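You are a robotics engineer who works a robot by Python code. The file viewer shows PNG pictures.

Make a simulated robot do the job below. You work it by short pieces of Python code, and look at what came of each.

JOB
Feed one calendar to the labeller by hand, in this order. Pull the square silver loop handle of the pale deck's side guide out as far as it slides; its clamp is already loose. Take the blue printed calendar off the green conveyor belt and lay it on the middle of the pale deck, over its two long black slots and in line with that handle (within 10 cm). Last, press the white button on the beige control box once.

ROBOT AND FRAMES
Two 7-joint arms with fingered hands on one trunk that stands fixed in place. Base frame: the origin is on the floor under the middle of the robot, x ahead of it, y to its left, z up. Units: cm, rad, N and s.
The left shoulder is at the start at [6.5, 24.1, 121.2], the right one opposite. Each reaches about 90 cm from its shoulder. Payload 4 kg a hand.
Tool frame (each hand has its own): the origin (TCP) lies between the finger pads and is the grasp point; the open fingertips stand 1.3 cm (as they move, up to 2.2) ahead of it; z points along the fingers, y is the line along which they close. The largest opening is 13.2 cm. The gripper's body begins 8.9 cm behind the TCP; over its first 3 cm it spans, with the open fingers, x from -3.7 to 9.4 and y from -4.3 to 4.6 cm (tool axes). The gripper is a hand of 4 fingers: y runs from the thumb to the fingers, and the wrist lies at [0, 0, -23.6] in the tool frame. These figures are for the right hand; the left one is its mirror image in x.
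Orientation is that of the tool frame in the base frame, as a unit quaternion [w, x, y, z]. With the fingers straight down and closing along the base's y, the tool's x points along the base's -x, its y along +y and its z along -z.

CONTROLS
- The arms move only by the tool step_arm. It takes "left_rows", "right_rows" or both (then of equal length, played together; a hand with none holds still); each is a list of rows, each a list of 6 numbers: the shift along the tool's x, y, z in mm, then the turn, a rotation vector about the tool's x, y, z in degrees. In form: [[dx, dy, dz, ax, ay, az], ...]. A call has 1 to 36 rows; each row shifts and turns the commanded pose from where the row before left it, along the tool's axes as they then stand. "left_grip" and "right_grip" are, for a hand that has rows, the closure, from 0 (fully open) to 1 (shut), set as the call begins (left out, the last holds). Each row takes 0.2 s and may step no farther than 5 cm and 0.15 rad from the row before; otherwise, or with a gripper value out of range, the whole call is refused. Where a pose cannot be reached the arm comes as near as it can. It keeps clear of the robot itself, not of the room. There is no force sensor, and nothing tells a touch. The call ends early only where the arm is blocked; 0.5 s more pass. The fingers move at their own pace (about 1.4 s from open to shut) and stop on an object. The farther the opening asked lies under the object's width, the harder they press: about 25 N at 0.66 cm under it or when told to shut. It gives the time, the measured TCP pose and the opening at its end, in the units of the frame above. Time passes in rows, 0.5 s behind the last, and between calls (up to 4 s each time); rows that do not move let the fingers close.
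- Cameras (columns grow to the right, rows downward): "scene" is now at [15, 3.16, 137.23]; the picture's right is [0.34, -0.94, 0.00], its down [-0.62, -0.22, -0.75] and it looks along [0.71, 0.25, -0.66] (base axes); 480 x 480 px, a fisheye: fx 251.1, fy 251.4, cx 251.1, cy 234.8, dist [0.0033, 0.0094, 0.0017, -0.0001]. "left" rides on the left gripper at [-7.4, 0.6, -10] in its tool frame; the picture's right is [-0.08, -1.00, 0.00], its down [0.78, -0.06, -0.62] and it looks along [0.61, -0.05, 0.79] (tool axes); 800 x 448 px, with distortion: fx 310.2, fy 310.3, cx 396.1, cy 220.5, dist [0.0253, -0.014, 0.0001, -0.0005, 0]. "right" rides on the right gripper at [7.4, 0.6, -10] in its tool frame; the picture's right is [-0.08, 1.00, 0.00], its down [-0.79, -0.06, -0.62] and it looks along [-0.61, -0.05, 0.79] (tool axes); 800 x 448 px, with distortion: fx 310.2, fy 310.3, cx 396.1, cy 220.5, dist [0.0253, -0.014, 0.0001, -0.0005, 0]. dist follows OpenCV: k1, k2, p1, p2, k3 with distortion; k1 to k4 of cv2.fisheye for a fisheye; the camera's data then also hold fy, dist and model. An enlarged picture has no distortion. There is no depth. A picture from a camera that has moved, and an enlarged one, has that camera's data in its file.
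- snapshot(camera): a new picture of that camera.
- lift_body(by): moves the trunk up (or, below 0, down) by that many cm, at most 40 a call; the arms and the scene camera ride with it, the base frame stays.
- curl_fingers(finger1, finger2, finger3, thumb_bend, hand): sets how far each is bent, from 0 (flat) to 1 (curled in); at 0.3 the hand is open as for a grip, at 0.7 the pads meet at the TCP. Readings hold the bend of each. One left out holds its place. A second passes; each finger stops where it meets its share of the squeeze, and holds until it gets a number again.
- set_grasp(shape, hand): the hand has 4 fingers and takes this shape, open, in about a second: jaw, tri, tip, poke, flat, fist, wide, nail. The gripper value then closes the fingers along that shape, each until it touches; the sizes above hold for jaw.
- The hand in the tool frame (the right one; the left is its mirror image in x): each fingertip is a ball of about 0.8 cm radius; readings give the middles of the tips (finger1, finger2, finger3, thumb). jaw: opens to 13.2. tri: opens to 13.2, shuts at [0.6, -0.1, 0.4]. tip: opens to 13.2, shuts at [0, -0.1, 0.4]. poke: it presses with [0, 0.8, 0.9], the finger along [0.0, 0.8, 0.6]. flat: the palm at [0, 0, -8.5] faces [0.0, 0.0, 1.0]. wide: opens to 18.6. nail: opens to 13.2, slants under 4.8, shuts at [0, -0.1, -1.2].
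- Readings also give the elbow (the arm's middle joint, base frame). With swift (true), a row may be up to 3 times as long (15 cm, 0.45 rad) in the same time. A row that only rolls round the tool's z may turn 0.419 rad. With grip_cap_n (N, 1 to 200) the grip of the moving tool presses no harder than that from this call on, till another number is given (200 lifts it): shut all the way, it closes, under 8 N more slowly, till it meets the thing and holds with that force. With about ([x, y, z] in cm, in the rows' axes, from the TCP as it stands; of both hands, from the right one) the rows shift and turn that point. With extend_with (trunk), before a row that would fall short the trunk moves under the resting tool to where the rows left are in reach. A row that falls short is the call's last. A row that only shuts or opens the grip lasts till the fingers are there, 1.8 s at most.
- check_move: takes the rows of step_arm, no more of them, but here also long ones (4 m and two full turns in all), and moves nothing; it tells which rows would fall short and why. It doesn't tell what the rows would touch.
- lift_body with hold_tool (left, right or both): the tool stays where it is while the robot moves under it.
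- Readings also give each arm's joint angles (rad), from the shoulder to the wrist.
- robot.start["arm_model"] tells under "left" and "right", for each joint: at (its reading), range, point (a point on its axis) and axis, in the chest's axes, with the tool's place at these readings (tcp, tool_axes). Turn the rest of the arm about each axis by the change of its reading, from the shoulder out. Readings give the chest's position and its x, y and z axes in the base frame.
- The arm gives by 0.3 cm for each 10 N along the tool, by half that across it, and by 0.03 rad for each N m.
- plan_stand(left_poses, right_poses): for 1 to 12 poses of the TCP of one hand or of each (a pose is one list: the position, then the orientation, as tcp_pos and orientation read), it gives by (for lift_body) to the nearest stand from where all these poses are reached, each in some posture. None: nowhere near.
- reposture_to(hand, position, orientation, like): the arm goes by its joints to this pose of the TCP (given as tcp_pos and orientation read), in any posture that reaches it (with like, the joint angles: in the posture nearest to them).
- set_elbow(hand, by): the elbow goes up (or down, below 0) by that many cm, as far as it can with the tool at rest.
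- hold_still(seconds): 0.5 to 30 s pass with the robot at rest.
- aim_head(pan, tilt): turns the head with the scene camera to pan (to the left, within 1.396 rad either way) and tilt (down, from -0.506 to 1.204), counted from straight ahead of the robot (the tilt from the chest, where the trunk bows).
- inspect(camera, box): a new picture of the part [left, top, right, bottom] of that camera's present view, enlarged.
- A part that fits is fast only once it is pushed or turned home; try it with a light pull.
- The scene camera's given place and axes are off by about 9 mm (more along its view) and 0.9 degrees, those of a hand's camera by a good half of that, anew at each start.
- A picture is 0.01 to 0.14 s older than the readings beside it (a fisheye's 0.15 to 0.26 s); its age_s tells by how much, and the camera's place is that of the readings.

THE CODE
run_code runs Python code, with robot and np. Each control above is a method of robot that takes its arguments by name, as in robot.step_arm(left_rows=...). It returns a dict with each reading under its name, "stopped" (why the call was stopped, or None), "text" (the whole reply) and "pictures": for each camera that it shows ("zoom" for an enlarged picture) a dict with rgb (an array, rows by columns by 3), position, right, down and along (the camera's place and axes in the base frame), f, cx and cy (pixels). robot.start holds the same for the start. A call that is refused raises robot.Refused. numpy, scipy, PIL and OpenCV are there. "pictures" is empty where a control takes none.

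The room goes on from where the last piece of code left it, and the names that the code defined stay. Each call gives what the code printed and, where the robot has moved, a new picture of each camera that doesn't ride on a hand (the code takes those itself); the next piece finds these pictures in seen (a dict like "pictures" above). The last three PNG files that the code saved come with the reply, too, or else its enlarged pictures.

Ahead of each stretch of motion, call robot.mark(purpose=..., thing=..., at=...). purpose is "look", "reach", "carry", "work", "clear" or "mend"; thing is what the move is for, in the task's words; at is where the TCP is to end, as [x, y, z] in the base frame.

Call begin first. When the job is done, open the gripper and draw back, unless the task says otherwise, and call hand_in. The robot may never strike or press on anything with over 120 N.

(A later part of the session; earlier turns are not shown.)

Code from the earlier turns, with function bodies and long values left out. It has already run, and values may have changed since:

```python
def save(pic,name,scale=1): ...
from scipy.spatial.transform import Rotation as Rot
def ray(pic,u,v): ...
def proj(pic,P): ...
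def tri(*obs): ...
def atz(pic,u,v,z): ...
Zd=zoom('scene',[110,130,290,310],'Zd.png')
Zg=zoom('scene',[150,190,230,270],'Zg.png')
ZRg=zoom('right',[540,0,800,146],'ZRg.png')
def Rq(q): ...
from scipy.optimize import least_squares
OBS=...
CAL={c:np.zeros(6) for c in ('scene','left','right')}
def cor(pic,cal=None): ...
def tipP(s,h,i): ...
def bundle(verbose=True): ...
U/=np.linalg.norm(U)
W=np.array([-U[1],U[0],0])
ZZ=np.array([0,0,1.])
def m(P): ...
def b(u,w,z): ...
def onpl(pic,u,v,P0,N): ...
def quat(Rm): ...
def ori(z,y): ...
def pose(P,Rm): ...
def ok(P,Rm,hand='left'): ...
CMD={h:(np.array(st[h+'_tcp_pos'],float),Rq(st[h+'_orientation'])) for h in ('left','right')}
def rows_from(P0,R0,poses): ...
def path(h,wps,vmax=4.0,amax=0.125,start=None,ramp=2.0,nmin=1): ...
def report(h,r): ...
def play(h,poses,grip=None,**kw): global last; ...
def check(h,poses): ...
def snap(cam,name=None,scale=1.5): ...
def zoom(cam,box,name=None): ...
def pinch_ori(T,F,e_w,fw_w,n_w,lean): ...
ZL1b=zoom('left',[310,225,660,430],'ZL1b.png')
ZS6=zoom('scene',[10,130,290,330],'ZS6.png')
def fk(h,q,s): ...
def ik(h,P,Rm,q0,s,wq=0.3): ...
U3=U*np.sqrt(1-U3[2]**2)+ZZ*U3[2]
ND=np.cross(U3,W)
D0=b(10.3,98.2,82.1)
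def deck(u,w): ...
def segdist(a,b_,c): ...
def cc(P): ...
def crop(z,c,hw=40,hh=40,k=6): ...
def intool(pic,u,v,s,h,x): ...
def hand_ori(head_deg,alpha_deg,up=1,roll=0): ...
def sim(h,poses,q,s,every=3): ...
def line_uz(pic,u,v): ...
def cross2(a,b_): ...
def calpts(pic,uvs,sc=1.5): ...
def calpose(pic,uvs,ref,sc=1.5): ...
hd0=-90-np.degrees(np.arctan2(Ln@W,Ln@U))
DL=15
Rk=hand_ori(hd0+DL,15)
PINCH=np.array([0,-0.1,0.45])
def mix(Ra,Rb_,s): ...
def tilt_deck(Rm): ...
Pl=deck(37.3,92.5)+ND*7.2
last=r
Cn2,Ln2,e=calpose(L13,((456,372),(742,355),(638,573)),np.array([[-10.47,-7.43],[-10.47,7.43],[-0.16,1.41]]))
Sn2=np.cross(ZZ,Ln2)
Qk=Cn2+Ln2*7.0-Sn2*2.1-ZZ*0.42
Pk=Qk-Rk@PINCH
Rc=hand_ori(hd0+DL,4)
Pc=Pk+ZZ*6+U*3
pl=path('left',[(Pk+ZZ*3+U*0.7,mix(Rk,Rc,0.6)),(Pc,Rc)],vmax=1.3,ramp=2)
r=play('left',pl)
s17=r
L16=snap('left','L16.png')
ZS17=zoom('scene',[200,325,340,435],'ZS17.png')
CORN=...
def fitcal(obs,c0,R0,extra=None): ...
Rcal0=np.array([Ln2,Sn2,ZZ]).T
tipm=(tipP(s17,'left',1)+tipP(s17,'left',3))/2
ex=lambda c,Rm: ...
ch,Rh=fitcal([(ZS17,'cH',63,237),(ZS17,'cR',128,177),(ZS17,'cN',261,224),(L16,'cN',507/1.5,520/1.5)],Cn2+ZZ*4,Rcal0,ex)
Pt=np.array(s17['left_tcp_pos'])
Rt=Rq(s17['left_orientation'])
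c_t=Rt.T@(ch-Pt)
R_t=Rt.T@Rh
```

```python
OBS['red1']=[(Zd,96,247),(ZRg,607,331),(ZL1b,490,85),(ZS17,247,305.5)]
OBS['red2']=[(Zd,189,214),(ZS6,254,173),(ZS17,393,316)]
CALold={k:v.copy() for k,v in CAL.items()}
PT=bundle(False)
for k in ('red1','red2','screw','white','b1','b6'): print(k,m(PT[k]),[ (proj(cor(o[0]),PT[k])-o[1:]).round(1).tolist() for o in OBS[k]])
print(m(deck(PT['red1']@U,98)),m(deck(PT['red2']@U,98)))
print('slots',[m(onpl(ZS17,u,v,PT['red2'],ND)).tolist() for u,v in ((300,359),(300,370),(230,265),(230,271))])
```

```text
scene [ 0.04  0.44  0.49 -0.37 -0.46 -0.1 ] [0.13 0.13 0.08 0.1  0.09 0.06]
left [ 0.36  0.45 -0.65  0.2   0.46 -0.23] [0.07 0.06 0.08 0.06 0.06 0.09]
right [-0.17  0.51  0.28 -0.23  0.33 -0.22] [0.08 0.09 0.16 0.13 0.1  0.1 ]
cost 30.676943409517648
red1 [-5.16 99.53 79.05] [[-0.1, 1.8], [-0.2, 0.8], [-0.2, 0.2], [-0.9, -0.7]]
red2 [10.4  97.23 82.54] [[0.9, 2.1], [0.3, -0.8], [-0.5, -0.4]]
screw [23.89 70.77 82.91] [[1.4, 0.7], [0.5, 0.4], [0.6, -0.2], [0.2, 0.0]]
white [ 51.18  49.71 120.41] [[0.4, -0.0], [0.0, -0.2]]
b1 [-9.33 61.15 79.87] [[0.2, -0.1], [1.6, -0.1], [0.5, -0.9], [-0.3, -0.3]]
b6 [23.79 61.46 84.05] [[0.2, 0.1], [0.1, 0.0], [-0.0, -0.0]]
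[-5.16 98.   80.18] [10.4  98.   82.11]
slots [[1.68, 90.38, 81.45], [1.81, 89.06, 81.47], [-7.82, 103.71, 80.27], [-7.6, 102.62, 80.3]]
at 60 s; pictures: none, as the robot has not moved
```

```python
PQ=np.array([7.3,-1.79,-0.4])       # pinch point in the calendar's axes
pin_t=c_t+R_t@PQ;print(pin_t)
def cal_R(head,beta,ondeck=1.0):
    hd=np.radians(head);be=np.radians(beta);f=W*np.cos(hd)+U*np.sin(hd)
    L_=-(f*np.cos(be)-ZZ*np.sin(be));S_=np.cross(ZZ,-f);Rm=np.array([L_,S_,np.cross(L_,S_)]).T
    return Rot.from_rotvec(-W*np.arcsin(U3[2])*ondeck).as_matrix()@Rm
def tool_for(Q,Rc_,pitch=0):
    Rm=Rc_@R_t.T@Rot.from_rotvec([np.radians(pitch),0,0]).as_matrix();return (Q-Rm@pin_t,Rm)
TGT=deck(40.2,97.8);BETA=24.5
Rfin=cal_R(0,BETA)
faredge=TGT+W*10.8                   # bottom of the far edge, on the deck
Qfin=faredge+Rfin@np.array([10.5+PQ[0],PQ[1],0.35])
fin=tool_for(Qfin,Rfin,18)
print('final',m(fin[0]),m(fin[1][:,2]),'h',(Qfin-D0)@ND,'thumb open h',(fin[0]+fin[1]@np.array([0,-7.6,.4])-D0)@ND)
car=[tool_for(b(13,86.5,99),cal_R(-64,17,0.2)),tool_for(b(27,87,99.5),cal_R(-33,19,0.7)),tool_for(Qfin+ND*3.0-W*2.2-U*1.5,cal_R(-6,23,1)),tool_for(Qfin+ND*0.3-W*0.2,Rfin,5),fin]
pc=path('left',car,vmax=3.0,amax=0.11,ramp=2.5);print(len(pc))
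check('left',pc)
q=np.array(last['left_joint angles'])
for P,Rm in pc:
    cs=[P+Rm@(c_t+R_t@(CORN[k]-[0,0,.7])) for k in ('cH','cR','cF','cN')]
    q,e=ik('left',P,Rm,q,last);pp=fk('left',q,last)[2]
    print(m(P),'H',m(cs[0]),'R',m(cs[1]),'minh',round(min((c-D0)@ND for c in cs),1),'wrist',m(pp[5]),'elb',m(pp[3]).round(0),q.round(1),round(e,1))
```

```text
[0.00812096 0.03514197 0.43769366]
final [37.33 92.17 93.4 ] [ 0.36  0.83 -0.43] h 7.700026164087844 thumb open h 1.037698415129967
21
every row is in reach
left fingertips at the last pose, as now bent (base frame): [[93.9, 35.8, 94.8], [92.9, 37.8, 94.3], [91.8, 39.8, 93.8], [92.0, 36.9, 92.7]]
[-1.62 86.81 96.77] H [-19.63  83.21  91.86] R [-17.7   97.87  90.66] minh 12.0 wrist [19.85 77.03 98.41] elb [ 21.  47. 107.] [ 1.9 -0.3 -1.2  1.2 -0.2 -1.   1.9] 0.0
[ 0.12 86.72 97.07] H [-17.98  83.73  92.05] R [-15.59  98.34  91.03] minh 12.1 wrist [21.27 76.28 98.68] elb [ 21.  46. 108.] [ 1.9 -0.3 -1.2  1.2 -0.2 -1.   1.9] 0.0
[ 3.   86.59 97.56] H [-15.18  84.64  92.35] R [-12.03  99.13  91.64] minh 12.2 wrist [23.56 75.03 99.1 ] elb [ 22.  44. 108.] [ 1.9 -0.4 -1.2  1.2 -0.2 -1.   1.9] 0.0
[ 5.89 86.46 98.02] H [-12.33  85.64  92.63] R [-8.36 99.93 92.21] minh 12.3 wrist [25.75 73.73 99.52] elb [ 23.  43. 108.] [ 1.9 -0.4 -1.2  1.2 -0.2 -1.   1.9] 0.0
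[ 8.77 86.35 98.44] H [-9.4  86.76 92.86] R [ -4.54 100.78  92.7 ] minh 12.4 wrist [27.78 72.36 99.94] elb [ 23.  43. 110.] [ 2.  -0.4 -1.1  1.2 -0.4 -1.   2. ] 0.0
[11.66 86.25 98.81] H [-6.37 88.04 93.02] R [ -0.5  101.67  93.08] minh 12.2 wrist [ 29.58  70.91 100.37] elb [ 23.  42. 113.] [ 2.1 -0.4 -0.9  1.2 -0.6 -1.   2.1] 0.0
[14.54 86.18 99.12] H [-3.18 89.51 93.08] R [  3.81 102.59  93.31] minh 11.9 wrist [ 31.09  69.38 100.83] elb [ 23.  42. 114.] [ 2.2 -0.4 -0.8  1.2 -0.8 -1.   2.2] 0.0
[17.41 86.15 99.34] H [ 0.18 91.15 93.03] R [  8.39 103.51  93.4 ] minh 11.5 wrist [ 32.24  67.84 101.29] elb [ 23.  41. 116.] [ 2.2 -0.4 -0.7  1.2 -0.9 -1.   2.3] 0.0
[20.21 86.16 99.5 ] H [ 3.71 92.93 92.89] R [ 13.16 104.36  93.39] minh 10.9 wrist [ 33.01  66.41 101.71] elb [ 22.  41. 118.] [ 2.3 -0.4 -0.6  1.3 -1.  -1.   2.4] 0.0
[22.9  86.24 99.57] H [ 7.37 94.78 92.67] R [ 18.01 105.1   93.34] minh 10.2 wrist [ 33.41  65.2  102.01] elb [ 22.  40. 119.] [ 2.3 -0.4 -0.5  1.3 -1.2 -0.9  2.4] 0.0
[25.45 86.41 99.57] H [11.11 96.65 92.42] R [ 22.84 105.7   93.31] minh 9.6 wrist [ 33.46  64.31 102.12] elb [ 22.  40. 119.] [ 2.4 -0.4 -0.5  1.3 -1.3 -0.8  2.5] 0.0
[27.81 86.67 99.48] H [14.85 98.52 92.18] R [ 27.5  106.18  93.34] minh 9.0 wrist [ 33.22  63.79 101.99] elb [ 22.  40. 120.] [ 2.4 -0.4 -0.5  1.3 -1.4 -0.8  2.6] 0.0
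[29.95 87.06 99.26] H [ 18.51 100.35  91.9 ] R [ 31.91 106.55  93.37] minh 8.5 wrist [ 32.75  63.7  101.57] elb [ 22.  40. 120.] [ 2.4 -0.4 -0.5  1.4 -1.6 -0.7  2.8] 0.0
[31.89 87.65 98.79] H [ 22.07 102.15  91.38] R [ 36.03 106.85  93.1 ] minh 7.7 wrist [ 32.12  64.11 100.94] elb [ 22.  40. 119.] [ 2.4 -0.4 -0.5  1.4 -1.8 -0.7  2.9] 0.0
[33.65 88.5  97.94] H [ 25.48 103.9   90.36] R [ 39.84 107.13  92.22] minh 6.3 wrist [ 31.4   65.07 100.17] elb [ 19.  44. 121.] [ 2.4 -0.2 -0.3  1.4 -2.1 -0.8  3. ] 0.0
[35.25 89.66 96.56] H [ 28.69 105.63  88.57] R [ 43.31 107.43  90.42] minh 4.1 wrist [30.63 66.65 99.35] elb [ 17.  48. 121.] [ 2.4 -0.1 -0.1  1.3 -2.3 -0.8  3. ] 0.0
[36.65 91.12 94.68] H [ 31.56 107.21  85.9 ] R [ 46.29 107.7   87.57] minh 1.0 wrist [29.9  68.82 98.69] elb [ 15.  50. 120.] [ 2.4 -0.  -0.1  1.3 -2.5 -0.7  3. ] 0.0
[37.47 92.17 93.31] H [ 33.27 107.83  83.38] R [ 48.04 107.45  84.76] minh -2.0 wrist [29.35 70.76 99.18] elb [ 14.  51. 119.] [ 2.3  0.  -0.1  1.2 -2.5 -0.6  3. ] 0.0
[37.55 92.35 93.11] H [ 33.46 107.09  81.81] R [ 48.25 106.4   82.81] minh -4.0 wrist [ 29.03  71.86 101.28] elb [ 14.  51. 120.] [ 2.4  0.  -0.1  1.2 -2.5 -0.4  2.9] 0.0
[37.39 92.22 93.31] H [ 33.16 106.25  81.19] R [ 47.97 105.51  81.92] minh -4.8 wrist [ 28.91  72.36 102.94] elb [ 14.  51. 121.] [ 2.4  0.  -0.1  1.2 -2.4 -0.3  2.9] 0.0
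[37.33 92.17 93.4 ] H [ 33.04 105.94  81.01] R [ 47.84 105.19  81.65] minh -5.1 wrist [ 28.88  72.53 103.52] elb [ 14.  50. 121.] [ 2.4  0.  -0.2  1.2 -2.4 -0.3  2.9] 0.0
at 60 s; pictures: scene
```

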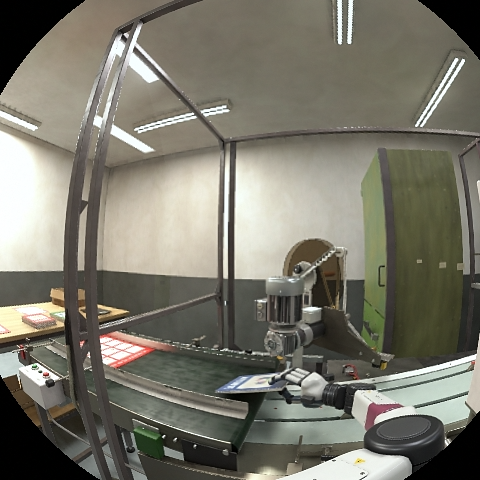

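```python
BETA=25.8;Rfin=cal_R(0,BETA)
faredge=TGT+W*10.8
Qfin=faredge+Rfin@np.array([10.5+PQ[0],PQ[1],0.35])
fin=tool_for(Qfin,Rfin,17)
print('final',m(fin[0]),'thumb open h',(fin[0]+fin[1]@np.array([0,-7.6,.4])-D0)@ND)
car=[tool_for(b(12,86.3,99),cal_R(-63,17,0.2)),tool_for(b(24.5,87.2,99.5),cal_R(-32,19,0.7)),tool_for(b(33,89.6,98.2),cal_R(-9,22,1)),tool_for(Qfin+ND*1.2-W*0.3,cal_R(0,BETA-0.5))]
pc=path('left',car,vmax=3.0,amax=0.11,ramp=2.5)
pc+=[tool_for(Qfin+ND*h,Rfin,pt) for h,pt in ((0.7,1),(0.35,3.5),(0.1,8),(0,13),(0,16),(0,17))]
print(len(pc))
rc=check('left',pc)
q=np.array(last['left_joint angles'])
for P,Rm in pc:
    cs=[P+Rm@(c_t+R_t@(CORN[k]-[0,0,.7])) for k in ('cH','cR','cF','cN')]
    q,e=ik('left',P,Rm,q,last);pp=fk('left',q,last)[2]
    print(m(P),'R',m(cs[1]),'minh',round(min((c-D0)@ND for c in cs),1),'wrist',m(pp[5]),'cam',m(P+Rm@np.array([-9.5,.6,-11])).round(0))
if 'every row' in rc['text']:
    robot.mark(purpose='carry',thing='blue printed calendar',at=[float(v) for v in fin[0].round(1)])
    r=play('left',pc);s18=r
    print(r['left_fingertips'],r['left_joint angles'],m(r['left_elbow']),r['chest position'])
    L17=snap('left','L17.png')
    ZS18=zoom('scene',[350,330,480,450],'ZS18.png')
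```

```text
final [37.28 92.34 93.76] thumb open h 1.4215386680585018
25
every row is in reach
left fingertips at the last pose, as now bent (base frame): [[94.0, 36.0, 95.2], [93.0, 37.9, 94.6], [91.9, 39.9, 94.2], [92.0, 37.0, 93.0]]
[-1.61 86.79 96.78] R [-17.67  97.88  90.67] minh 12.0 wrist [19.83 76.98 98.43] cam [12. 91. 98.]
[ 0.12 86.66 97.1 ] R [-15.5   98.38  91.04] minh 12.1 wrist [21.2  76.08 98.73] cam [14. 90. 99.]
[ 3.   86.45 97.62] R [-11.84  99.2   91.67] minh 12.2 wrist [23.39 74.59 99.21] cam [17. 89. 99.]
[ 5.83 86.26 98.1 ] R [ -8.11 100.03  92.25] minh 12.3 wrist [25.41 73.11 99.66] cam [ 20.  88. 100.]
[ 8.59 86.11 98.53] R [ -4.3  100.9   92.75] minh 12.4 wrist [ 27.21  71.62 100.08] cam [ 23.  87. 101.]
[11.26 86.02 98.88] R [ -0.4  101.81  93.13] minh 12.3 wrist [ 28.7   70.14 100.48] cam [ 26.  86. 101.]
[13.82 85.99 99.13] R [  3.63 102.76  93.35] minh 12.0 wrist [ 29.81  68.67 100.84] cam [ 28.  84. 102.]
[16.25 86.04 99.3 ] R [  7.77 103.7   93.43] minh 11.6 wrist [ 30.52  67.28 101.17] cam [ 30.  83. 102.]
[18.6  86.15 99.39] R [ 12.04 104.58  93.42] minh 11.0 wrist [ 30.86  66.05 101.47] cam [ 32.  82. 102.]
[20.87 86.33 99.45] R [ 16.41 105.34  93.37] minh 10.4 wrist [ 30.88  65.04 101.73] cam [ 34.  81. 103.]
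[23.09 86.57 99.49] R [ 20.85 105.95  93.34] minh 9.8 wrist [ 30.67  64.31 101.92] cam [ 35.  79. 103.]
[25.27 86.87 99.53] R [ 25.31 106.38  93.37] minh 9.3 wrist [ 30.29  63.91 102.05] cam [ 37.  78. 103.]
[27.44 87.26 99.53] R [ 29.72 106.65  93.44] minh 8.9 wrist [ 29.85  63.88 102.07] cam [ 38.  78. 103.]
[29.57 87.79 99.35] R [ 33.98 106.83  93.32] minh 8.2 wrist [ 29.46  64.29 101.89] cam [ 39.  77. 103.]
[31.65 88.54 98.82] R [ 37.97 107.03  92.78] minh 7.2 wrist [ 29.21  65.17 101.43] cam [ 40.  77. 103.]
[33.66 89.57 97.78] R [ 41.61 107.38  91.6 ] minh 5.6 wrist [ 29.19  66.53 100.6 ] cam [ 41.  77. 102.]
[35.61 90.87 96.24] R [ 44.9  107.92  89.79] minh 3.3 wrist [29.4  68.29 99.44] cam [ 42.  78. 101.]
[36.77 91.72 95.19] R [ 46.78 108.27  88.54] minh 1.9 wrist [29.59 69.46 98.65] cam [ 42.  79. 100.]
[37.15 92.01 94.83] R [ 47.39 108.39  88.11] minh 1.4 wrist [29.66 69.87 98.38] cam [42. 79. 99.]
[37.21 92.31 94.34] R [ 47.5  108.47  87.17] minh 0.4 wrist [29.62 70.31 98.48] cam [42. 80. 99.]
[37.25 92.31 94.01] R [ 47.62 108.05  86.07] minh -0.7 wrist [29.48 70.58 99.13] cam [42. 80. 99.]
[37.28 92.32 93.8 ] R [ 47.76 107.23  84.51] minh -2.2 wrist [ 29.23  71.18 100.66] cam [ 42.  80. 100.]
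[37.29 92.33 93.73] R [ 47.83 106.21  83.03] minh -3.7 wrist [ 28.98  72.   102.47] cam [ 42.  81. 101.]
[37.28 92.34 93.76] R [ 47.84 105.54  82.24] minh -4.5 wrist [ 28.85  72.56 103.59] cam [ 42.  81. 101.]
[37.28 92.34 93.76] R [ 47.84 105.31  81.98] minh -4.8 wrist [ 28.82  72.77 103.96] cam [ 42.  81. 101.]
left t 66.4 stopped None m [37.5  92.22 93.83] err(m) [ 0.22 -0.12  0.07] rot err(tool,deg) [ 0.17 -0.34 -0.34] open 0.26 bend [0.7, 0.7, 0.7, 0.69]
[[-2.25, 0.77, 0.51], [-0.02, 0.77, 0.44], [2.29, 0.81, 0.4], [0.04, -1.23, 0.41]] [2.409, 0.173, 0.093, 1.15, -2.264, -0.379, 2.536] [ 10.24  53.32 121.43] [12.11, 0.07, 108.85]
at 66 s; pictures: scene, L17.png, ZS18.png
```

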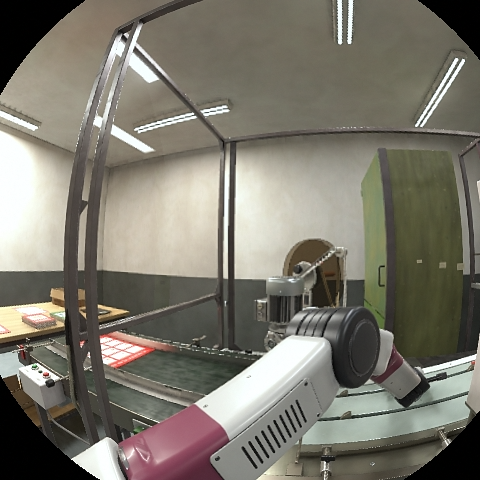

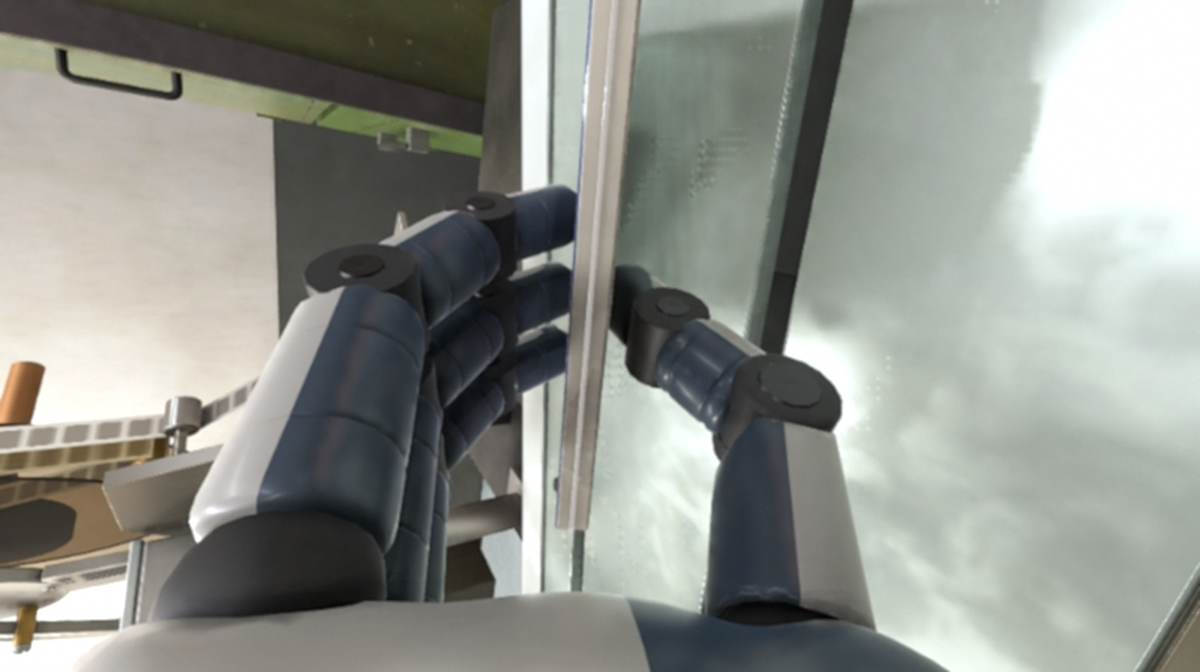

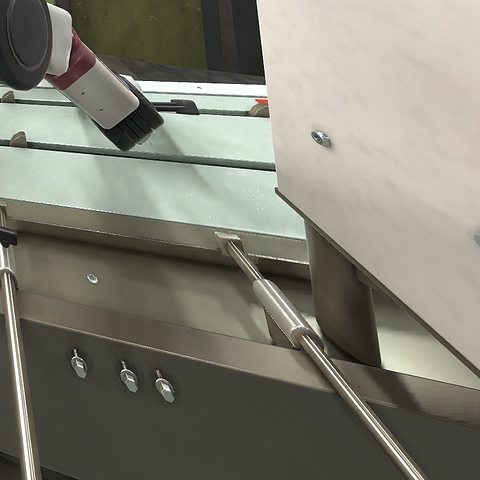

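```python
def line_wh(pic,u,v):
    o,d=ray(cor(pic),u,v);return np.array([o@W,(o-D0)@ND]),np.array([d@W,d@ND])/np.hypot(d@W,d@ND)
def meet(obs):
    A=np.zeros((2,2));bb=np.zeros(2);ls=[line_wh(*o) for o in obs]
    for o,d in ls: M=np.eye(2)-np.outer(d,d);A+=M;bb+=M@o
    P=np.linalg.solve(A,bb);return P.round(2),[round(float(d[0]*(P-o)[1]-d[1]*(P-o)[0]),2) for o,d in ls]
ZL17=zoom('left',[330,0,640,380],'ZL17.png')
ZS18b=zoom('scene',[395,365,465,425],'ZS18b.png')
print('near edge of near slot',meet([(L17,850/1.5,5/1.5),(L17,786/1.5,340/1.5),(ZS18,200,165),(ZS17,300,371),(ZL1b,402,94),(ZL1b,461,320),(Zg,100,191),(ZRg,480,330)]))
print('far edge of near slot',meet([(L17,803/1.5,5/1.5),(L17,750/1.5,325/1.5),(ZS18,200,156),(ZS17,300,358),(ZL1b,419,91),(ZL1b,477,303),(Zg,100,171)]))
print('near edge of pale deck',meet([(L17,1170/1.5,625/1.5),(ZL1b,281,125),(ZL1b,340,380),(Zg,20,334),(ZRg,520,133),(ZS17,300,420)]))
```

```text
near edge of near slot (array([91.88, -1.46]), [-0.51, -0.27, -0.02, 0.22, 0.26, 0.14, 0.26, -0.02])
far edge of near slot (array([93.44, -1.15]), [-0.51, -0.31, -0.1, 0.44, 0.3, 0.05, 0.18])
near edge of pale deck (array([80.17,  0.45]), [-0.6, 0.23, 0.06, 1.19, 1.16, -2.17])
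at 66 s; pictures: ZL17.png, ZS18b.png
```

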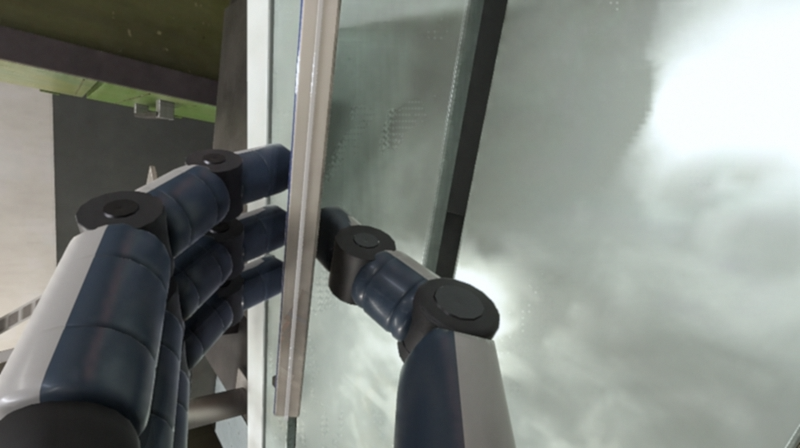

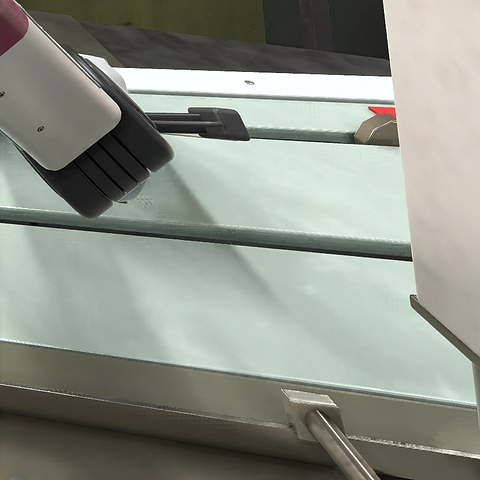

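```python
D1=D0-ND*1.3
def wh(P): return np.array([P@U,P@W,(P-D1)@ND]).round(2)
for k,o in {'near slot near':(ZS18b,200,241),'near slot far':(ZS18b,200,224),'far slot near':(ZS18b,300,141),'far slot far':(ZS18b,300,129),'strip near':(ZS18b,300,100),'strip far':(ZS18b,300,73),'pale edge':(ZS18b,200,371),'far slot L1':(ZL1b,549,58),'far slot L1 far':(ZL1b,567,55),'strip L1':(ZL1b,626,45),'near slot L1':(ZL1b,402,94),'near slot L1 far':(ZL1b,419,91),'lug':(ZS18b,375,143),'red1':(ZL1b,490,85),'red2':(ZS17,393,316)}.items():
    print(k,wh(onpl(*o,D1,ND)))
tipm=(tipP(s18,'left',1)+tipP(s18,'left',3))/2
camP=cor(L17)['position'];Rt=Rq(s18['left_orientation'])
n=np.cross(Rt[:,0],tipm-camP);n/=np.linalg.norm(n);n*=np.sign(n[2])
print('calendar normal',m(n),'beta',np.degrees(np.arccos(n@ND)),'pinch',wh(tipm),'cam',wh(camP))
Lc=np.cross(W-n*(W@n),n);fw=W-ND*0;fw=np.cross(n,U3);fw/=np.linalg.norm(fw);print('far edge bottom',wh(tipm+fw*17.8-n*0.35))
print('rear corner',wh(onpl(L17,556/1.5,527/1.5,tipm+n*0.35-fw*3.2,fw)))
```

```text
near slot near [45.22 91.83 -0.  ]
near slot far [46.34 93.76  0.  ]
far slot near [ 61.68 106.01   0.  ]
far slot far [ 63.   107.95  -0.  ]
strip near [ 66.48 113.03   0.  ]
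strip far [ 70.13 118.37  -0.  ]
pale edge [38.44 80.14 -0.  ]
far slot L1 [ -6.42 105.5   -0.  ]
far slot L1 far [ -6.35 107.15  -0.  ]
strip L1 [ -6.13 112.57  -0.  ]
near slot L1 [-5.98 91.58 -0.  ]
near slot L1 far [-5.93 93.17 -0.  ]
lug [ 67.78 106.4   -0.  ]
red1 [-5.14 99.62 -0.  ]
red2 [10.51 99.8   0.  ]
calendar normal [-0.07  0.53  0.84] beta 32.22364554626193 pinch [37.67 92.46  9.18] cam [40.42 81.29 16.05]
far edge bottom [ 38.86 107.34  -0.6 ]
rear corner [31.9  90.02 11.31]
at 66 s; pictures: none, as the robot has not moved
```

```python
Pf,Rf=CMD['left'];Qf=Pf+Rf@pin_t
def at(dw,dh,du,pt):
    Rm=Rf@Rot.from_rotvec([np.radians(pt),0,0]).as_matrix();return (Qf+W*dw+ND*dh+U3*du-Rm@pin_t,Rm)
pc=[at(*a) for a in ((0,0.05,0,-2.5),(0,0.2,0.05,-8),(0.1,0.3,0.15,-13.5),(0.6,0.2,0.35,-16.5),(1.3,-0.1,0.55,-17),(1.8,-0.5,0.7,-15.5),(1.95,-0.8,0.75,-11),(1.95,-0.9,0.75,-5.5),(1.95,-0.9,0.75,-1),(1.95,-0.9,0.75,1))]
rc=check('left',pc)
if 'every row' in rc['text']:
    robot.mark(purpose='carry',thing='blue printed calendar',at=[float(v) for v in pc[-1][0].round(1)])
    r=play('left',pc);s19=r
    print(r['left_fingertips'],r['left_joint angles'],m(r['left_elbow']))
    L18=snap('left','L18.png')
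    ZL18=zoom('left',[300,0,500,380],'ZL18.png')
    ZS19=zoom('scene',[385,355,465,425],'ZS19.png')
    Rt=Rq(r['left_orientation']);print('thumb when open',wh(np.array(r['left_tcp_pos'])+Rt@np.array([0,-7.6,.4])),'pinch',wh((tipP(r,'left',1)+tipP(r,'left',3))/2))
```

```text
every row is in reach
left fingertips at the last pose, as now bent (base frame): [[95.9, 36.6, 94.2], [94.8, 38.6, 93.7], [93.7, 40.5, 93.1], [94.1, 37.7, 91.9]]
left t 68.7 stopped None m [38.26 94.2  93.24] err(m) [ 0.13 -0.1   0.27] rot err(tool,deg) [ 0.25 -0.44 -0.1 ] open 0.18 bend [0.7, 0.7, 0.71, 0.69]
[[-2.32, 0.71, 0.44], [0.04, 0.73, 0.53], [2.33, 0.7, 0.42], [0.03, -1.36, 0.48]] [2.334, 0.161, 0.072, 0.995, -2.054, -0.297, 2.339] [ 10.98  53.83 118.73]
thumb when open [39.   90.67  2.16] pinch [38.44 94.46  8.38]
at 69 s; pictures: scene, L18.png, ZL18.png, ZS19.png
```

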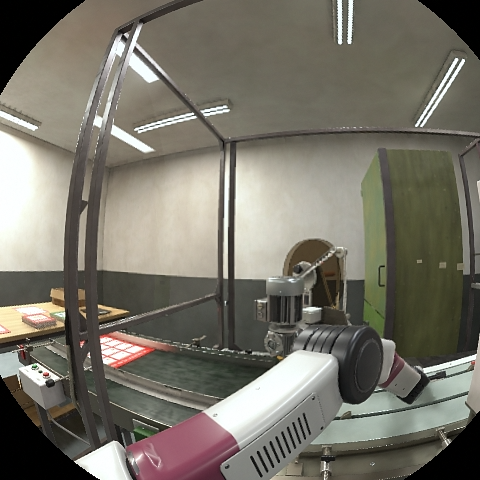

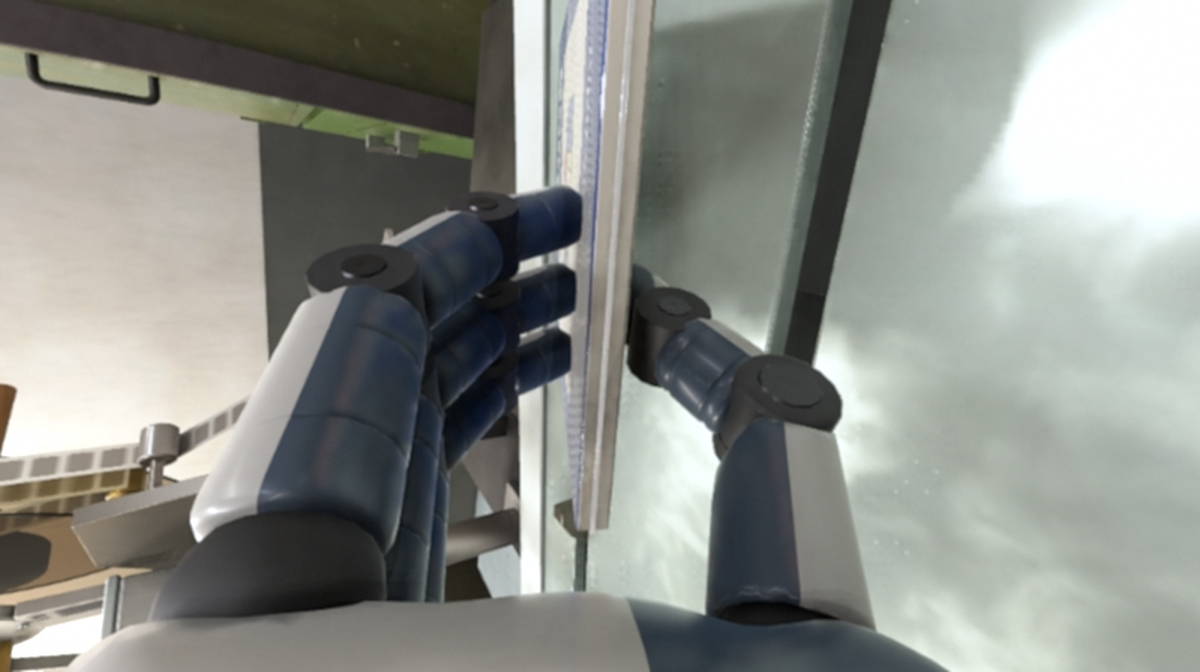

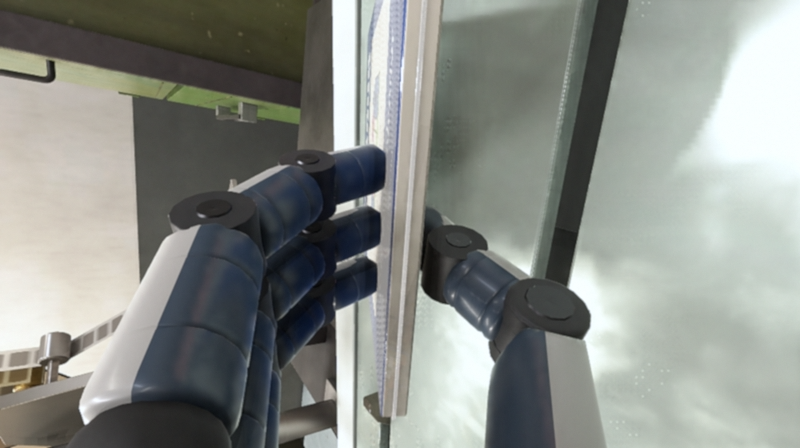

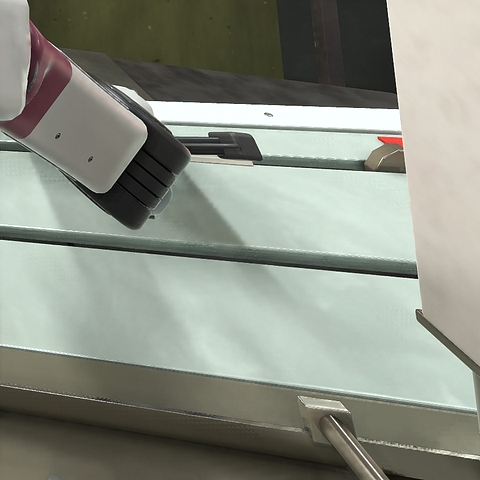

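```python
Pf,Rf=CMD['left']
robot.mark(purpose='carry',thing='blue printed calendar',at=[float(v) for v in (Pf-ND*0.8).round(1)])
r=play('left',[(Pf-ND*0.8*s,Rf) for s in (0.15,0.4,0.65,0.85,1,1)],grip=0.29);s20=r
print(r['left_fingertips'],wh(tipP(r,'left',3)))
L19=snap('left','L19.png')
ZS20=zoom('scene',[375,350,465,430],'ZS20.png')
```

```text
left t 70.4 stopped None m [38.03 94.12 93.02] err(m) [-0.2  -0.18  0.84] rot err(tool,deg) [ 0.04 -0.31 -0.11] open 12.29 bend [0.3, 0.3, 0.3, 0.34]
[[-2.33, 7.36, 0.6], [0.05, 7.37, 0.64], [2.36, 7.27, 0.54], [-0.01, -8.64, -0.39]] [38.58 89.44  1.44]
at 71 s; pictures: scene, L19.png, ZS20.png
```

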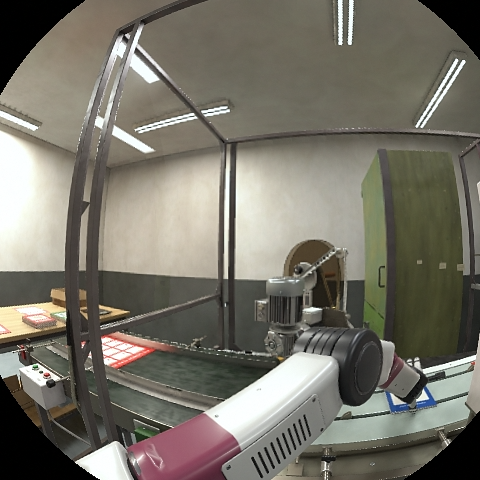

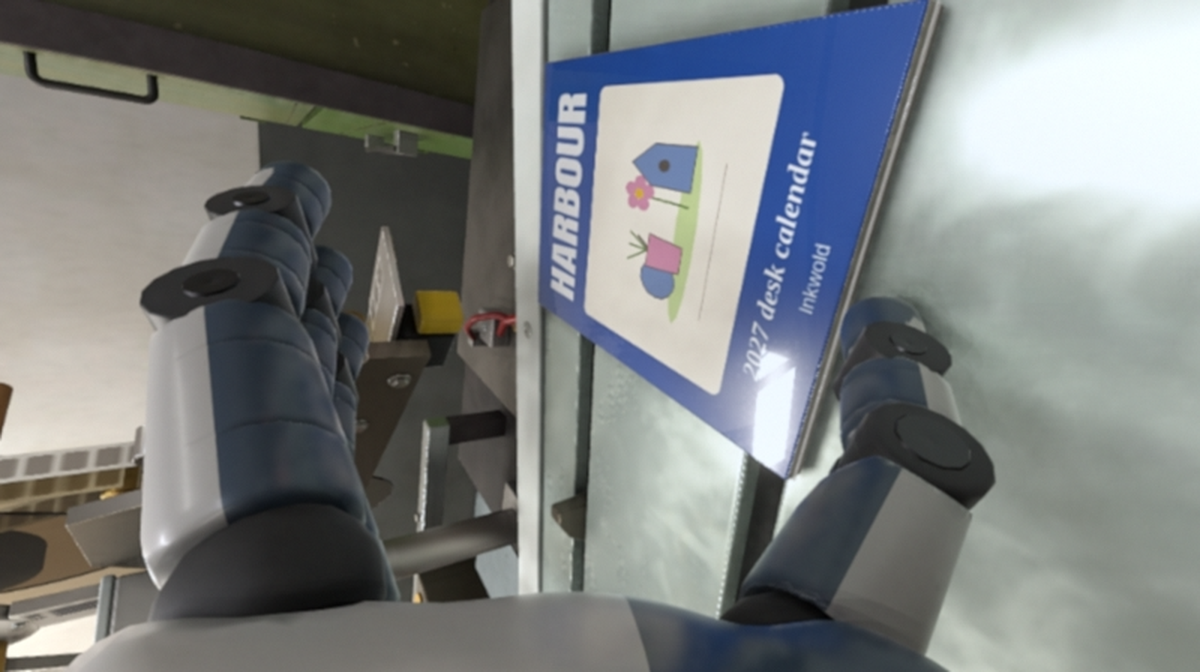

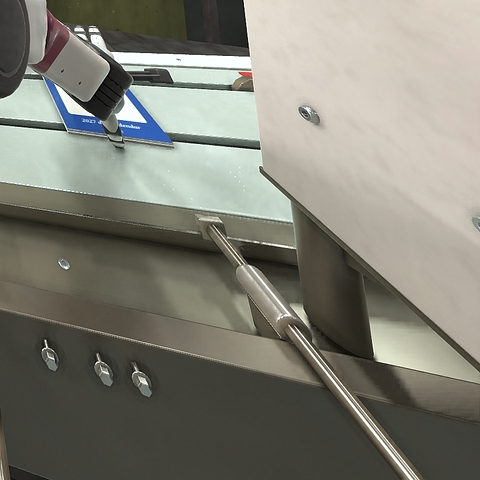

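```python
Rc0=cal_R(0,0)
cc_,Rc_=fitcal([(L19,'cH',539/1.5,301/1.5),(L19,'cR',549/1.5,63/1.5),(L19,'cF',928/1.5,0),(L19,'cN',785/1.5,478/1.5),(L19,'flower',639/1.5,193/1.5),(L19,'hole',664/1.5,166/1.5),(ZS20,'cN',67,129),(ZS20,'cF',172,143)],deck(40,99),Rc0)
print('centre',wh(cc_),[wh(cc_+Rc_@CORN[k]).tolist() for k in ('cH','cR','cF','cN')],'tilt to deck',np.degrees(np.arccos(Rc_[:,2]@ND)))
Pf,Rf=CMD['left']
Rback=hand_ori(10,32)
out=[(Pf-W*2.6-U*0.5+ND*1.6,Rf),(b(31,86.5,100),mix(Rf,Rback,0.5)),(b(19,77,110),Rback)]
po=path('left',out,vmax=3.0,ramp=2.5)
check('left',po)
q=np.array(last['left_joint angles'])
for P,Rm in po:
    q,e=ik('left',P,Rm,q,last);pp=fk('left',q,last)[2]
    print(m(P),'thumb',wh(P+Rm@np.array([0,-7.6,.4])),'wrist',m(pp[5]),'elb',m(pp[3]).round(0),'cam',m(P+Rm@np.array([-9.5,.6,-11])).round(0),q.round(1),round(e,1))
```

```text
res [-0.9 -0.  -0.9  1.1  0.9  0.3  1.2 -1.2  1.2 -0.3  1.6 -0.7 -0.7 -3.7
 -2.1 -3.3]
centre [ 40.05 101.65   1.02] [[33.18, 112.49, 1.16], [47.91, 111.78, 0.99], [46.92, 90.81, 0.88], [32.19, 91.52, 1.05]] tilt to deck 0.7243040863700314
every row is in reach
left fingertips at the last pose, as now bent (base frame): [[73.4, 40.6, 116.2], [72.1, 42.5, 116.1], [70.8, 44.3, 116.2], [64.6, 37.4, 103.2]]
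[38.14 93.82 92.45] thumb [38.87 90.33  1.37] wrist [ 29.63  74.45 102.99] elb [ 11.  54. 119.] cam [ 43.  82. 100.] [ 2.3  0.2  0.1  1.  -2.1 -0.3  2.4] 0.0
[37.8  92.43 93.28] thumb [38.54 88.93  2.23] wrist [ 29.27  73.06 103.81] elb [ 10.  54. 120.] cam [ 43.  81. 101.] [ 2.4  0.2  0.1  1.1 -2.2 -0.4  2.4] 0.0
[36.81 90.46 94.77] thumb [37.48 86.97  3.84] wrist [ 28.51  71.06 105.43] elb [  9.  53. 123.] cam [ 42.  79. 102.] [ 2.5  0.2  0.1  1.2 -2.2 -0.4  2.5] 0.0
[35.25 88.97 96.39] thumb [35.76 85.47  5.65] wrist [ 27.52  69.5  107.34] elb [  8.  52. 126.] cam [ 41.  78. 104.] [ 2.5  0.2  0.1  1.3 -2.2 -0.4  2.5] 0.0
[33.33 87.77 98.08] thumb [33.63 84.25  7.58] wrist [ 26.37  68.22 109.4 ] elb [  8.  50. 128.] cam [ 39.  77. 105.] [ 2.6  0.2  0.1  1.4 -2.1 -0.5  2.4] 0.0
[31.28 86.66 99.77] thumb [31.35 83.11  9.55] wrist [ 25.12  67.04 111.43] elb [  7.  49. 130.] cam [ 38.  76. 107.] [ 2.7  0.1  0.   1.5 -2.1 -0.5  2.3] 0.0
[ 29.28  85.47 101.41] thumb [29.16 81.9  11.46] wrist [ 23.81  65.8  113.33] elb [  6.  47. 132.] cam [ 36.  75. 108.] [ 2.8  0.1 -0.   1.6 -2.  -0.4  2.3] 0.0
[ 27.37  84.17 102.98] thumb [27.1  80.59 13.29] wrist [ 22.46  64.47 115.09] elb [  5.  46. 134.] cam [ 34.  73. 110.] [ 2.9  0.1 -0.   1.7 -2.  -0.4  2.3] 0.0
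[ 25.54  82.78 104.5 ] thumb [25.16 79.18 15.05] wrist [ 21.06  63.06 116.75] elb [  4.  44. 136.] cam [ 33.  72. 111.] [ 2.9  0.1 -0.   1.7 -1.9 -0.4  2.2] 0.0
[ 23.77  81.32 105.98] thumb [23.3  77.71 16.76] wrist [ 19.63  61.59 118.33] elb [ 10.  37. 136.] cam [ 31.  71. 113.] [ 3.  -0.2 -0.3  1.8 -2.  -0.2  2.5] 0.0
[ 22.04  79.8  107.43] thumb [21.5  76.18 18.43] wrist [ 19.05  60.48 119.72] elb [ 12.  34. 135.] cam [ 30.  69. 114.] [ 3.  -0.3 -0.4  1.9 -2.4 -0.   3. ] 2.7
[ 20.35  78.25 108.86] thumb [19.75 74.63 20.08] wrist [ 16.81  59.93 120.74] elb [ 14.  32. 135.] cam [ 28.  68. 115.] [ 3.  -0.4 -0.5  1.9 -1.1  0.1  1.7] 4.6
[ 19.34  77.31 109.72] thumb [18.71 73.68 21.06] wrist [ 15.89  60.21 121.15] elb [ 14.  32. 135.] cam [ 27.  67. 116.] [ 3.  -0.4 -0.6  1.9 -1.2  0.2  1.8] 8.5
[ 19.  77. 110.] thumb [18.36 73.37 21.38] wrist [ 15.56  60.31 121.3 ] elb [ 14.  32. 135.] cam [ 27.  66. 116.] [ 3.  -0.4 -0.6  1.9 -1.2  0.2  1.8] 9.8
at 71 s; pictures: scene
```

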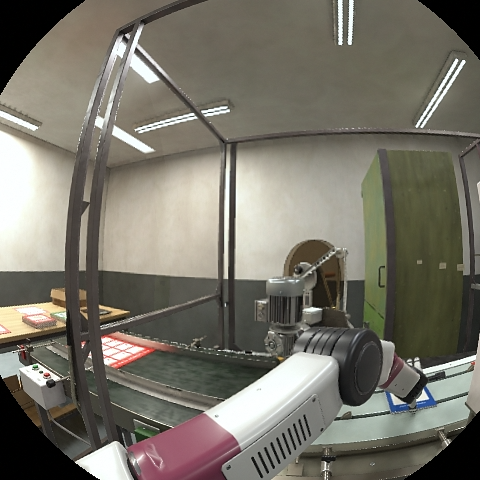

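```python
Rback=hand_ori(5,30)
out=[(Pf-W*2.6-U*0.5+ND*1.6,Rf),(b(30,86.5,99.5),mix(Rf,Rback,0.45)),(b(16,82,104),Rback)]
po=path('left',out,vmax=3.0,ramp=2.5)
rc=check('left',po)
if 'every row' in rc['text']:
    robot.mark(purpose='clear',thing='blue printed calendar',at=[float(v) for v in out[-1][0].round(1)])
    r=play('left',po);s21=r
    print(r['left_joint angles'],m(r['left_elbow']))
    robot.mark(purpose='look',thing='white button on the beige control box',at=[float(v) for v in r['right_tcp_pos']])
    r=robot.aim_head(pan=0.2,tilt=0.15);last=r
    S5=snap('scene','S5.png',2)
    R6=snap('right','R6.png')
    print(proj(cor(S5),PT['white'])*2,proj(cor(R6),PT['white'])*1.5)
```

```text
every row is in reach
left fingertips at the last pose, as now bent (base frame): [[74.7, 46.5, 110.3], [73.2, 48.3, 110.3], [71.7, 50.0, 110.3], [66.6, 42.8, 97.0]]
left t 73.7 stopped None m [ 16.07  82.18 104.18] err(m) [0.07 0.18 0.18] rot err(tool,deg) [0.17 0.18 0.03] open 13.16 bend [0.3, 0.3, 0.3, 0.3]
[2.964, -0.176, -0.405, 1.951, -2.452, -0.244, 2.972] [  9.63  37.53 136.2 ]
[653.28619327 493.35697595] [788.44742814 145.15511708]
at 75 s; pictures: scene, S5.png, R6.png
```

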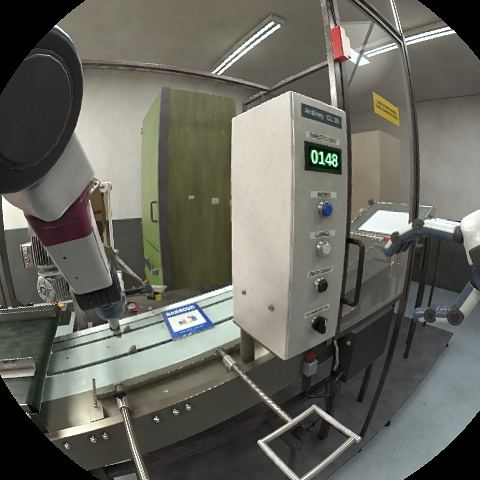

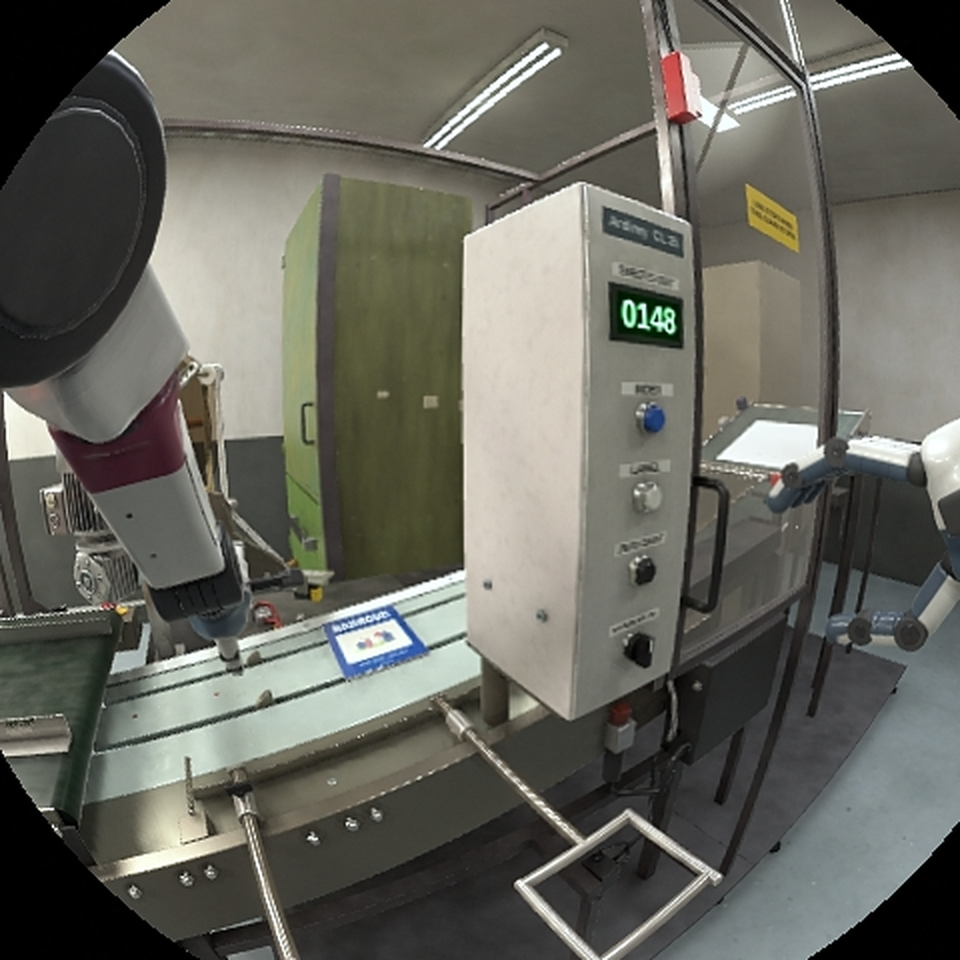

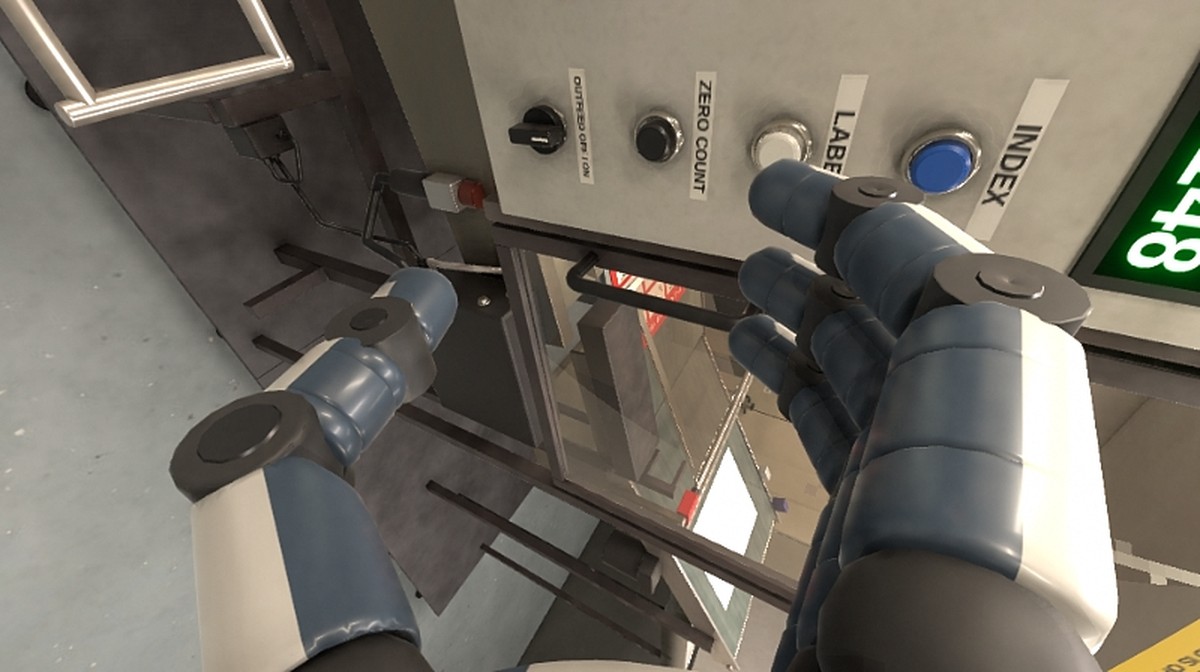

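```python
ZR6=zoom('right',[400,30,700,200],'ZR6.png')
ZS21=zoom('scene',[285,180,365,310],'ZS21.png')
robot.mark(purpose='reach',thing='white button on the beige control box',at=[float(v) for v in PT['white'].round(1)])
r=robot.set_grasp(shape='poke',hand='right');last=r;s22=r
print(r['right_fingertips'],r['right_bend'],r['right_joint angles'])
ZS22=zoom('scene',[300,170,480,350],'ZS22.png')
print([proj(cor(ZS22),tipP(r,'right',i)).round(0) for i in range(4)])
```

```text
[[2.23, 0.89, -3.19], [-0.04, 1.06, -2.74], [-2.32, 0.89, -2.95], [0.01, 0.55, 0.26]] [0.81, 0.79, 0.81, 0.34] [2.536, 1.08, 1.618, 2.117, -1.403, -0.925, 0.449]
[array([247., 235.]), array([252., 229.]), array([270., 225.]), array([209., 246.])]
at 77 s; pictures: scene, ZR6.png, ZS21.png, ZS22.png
```

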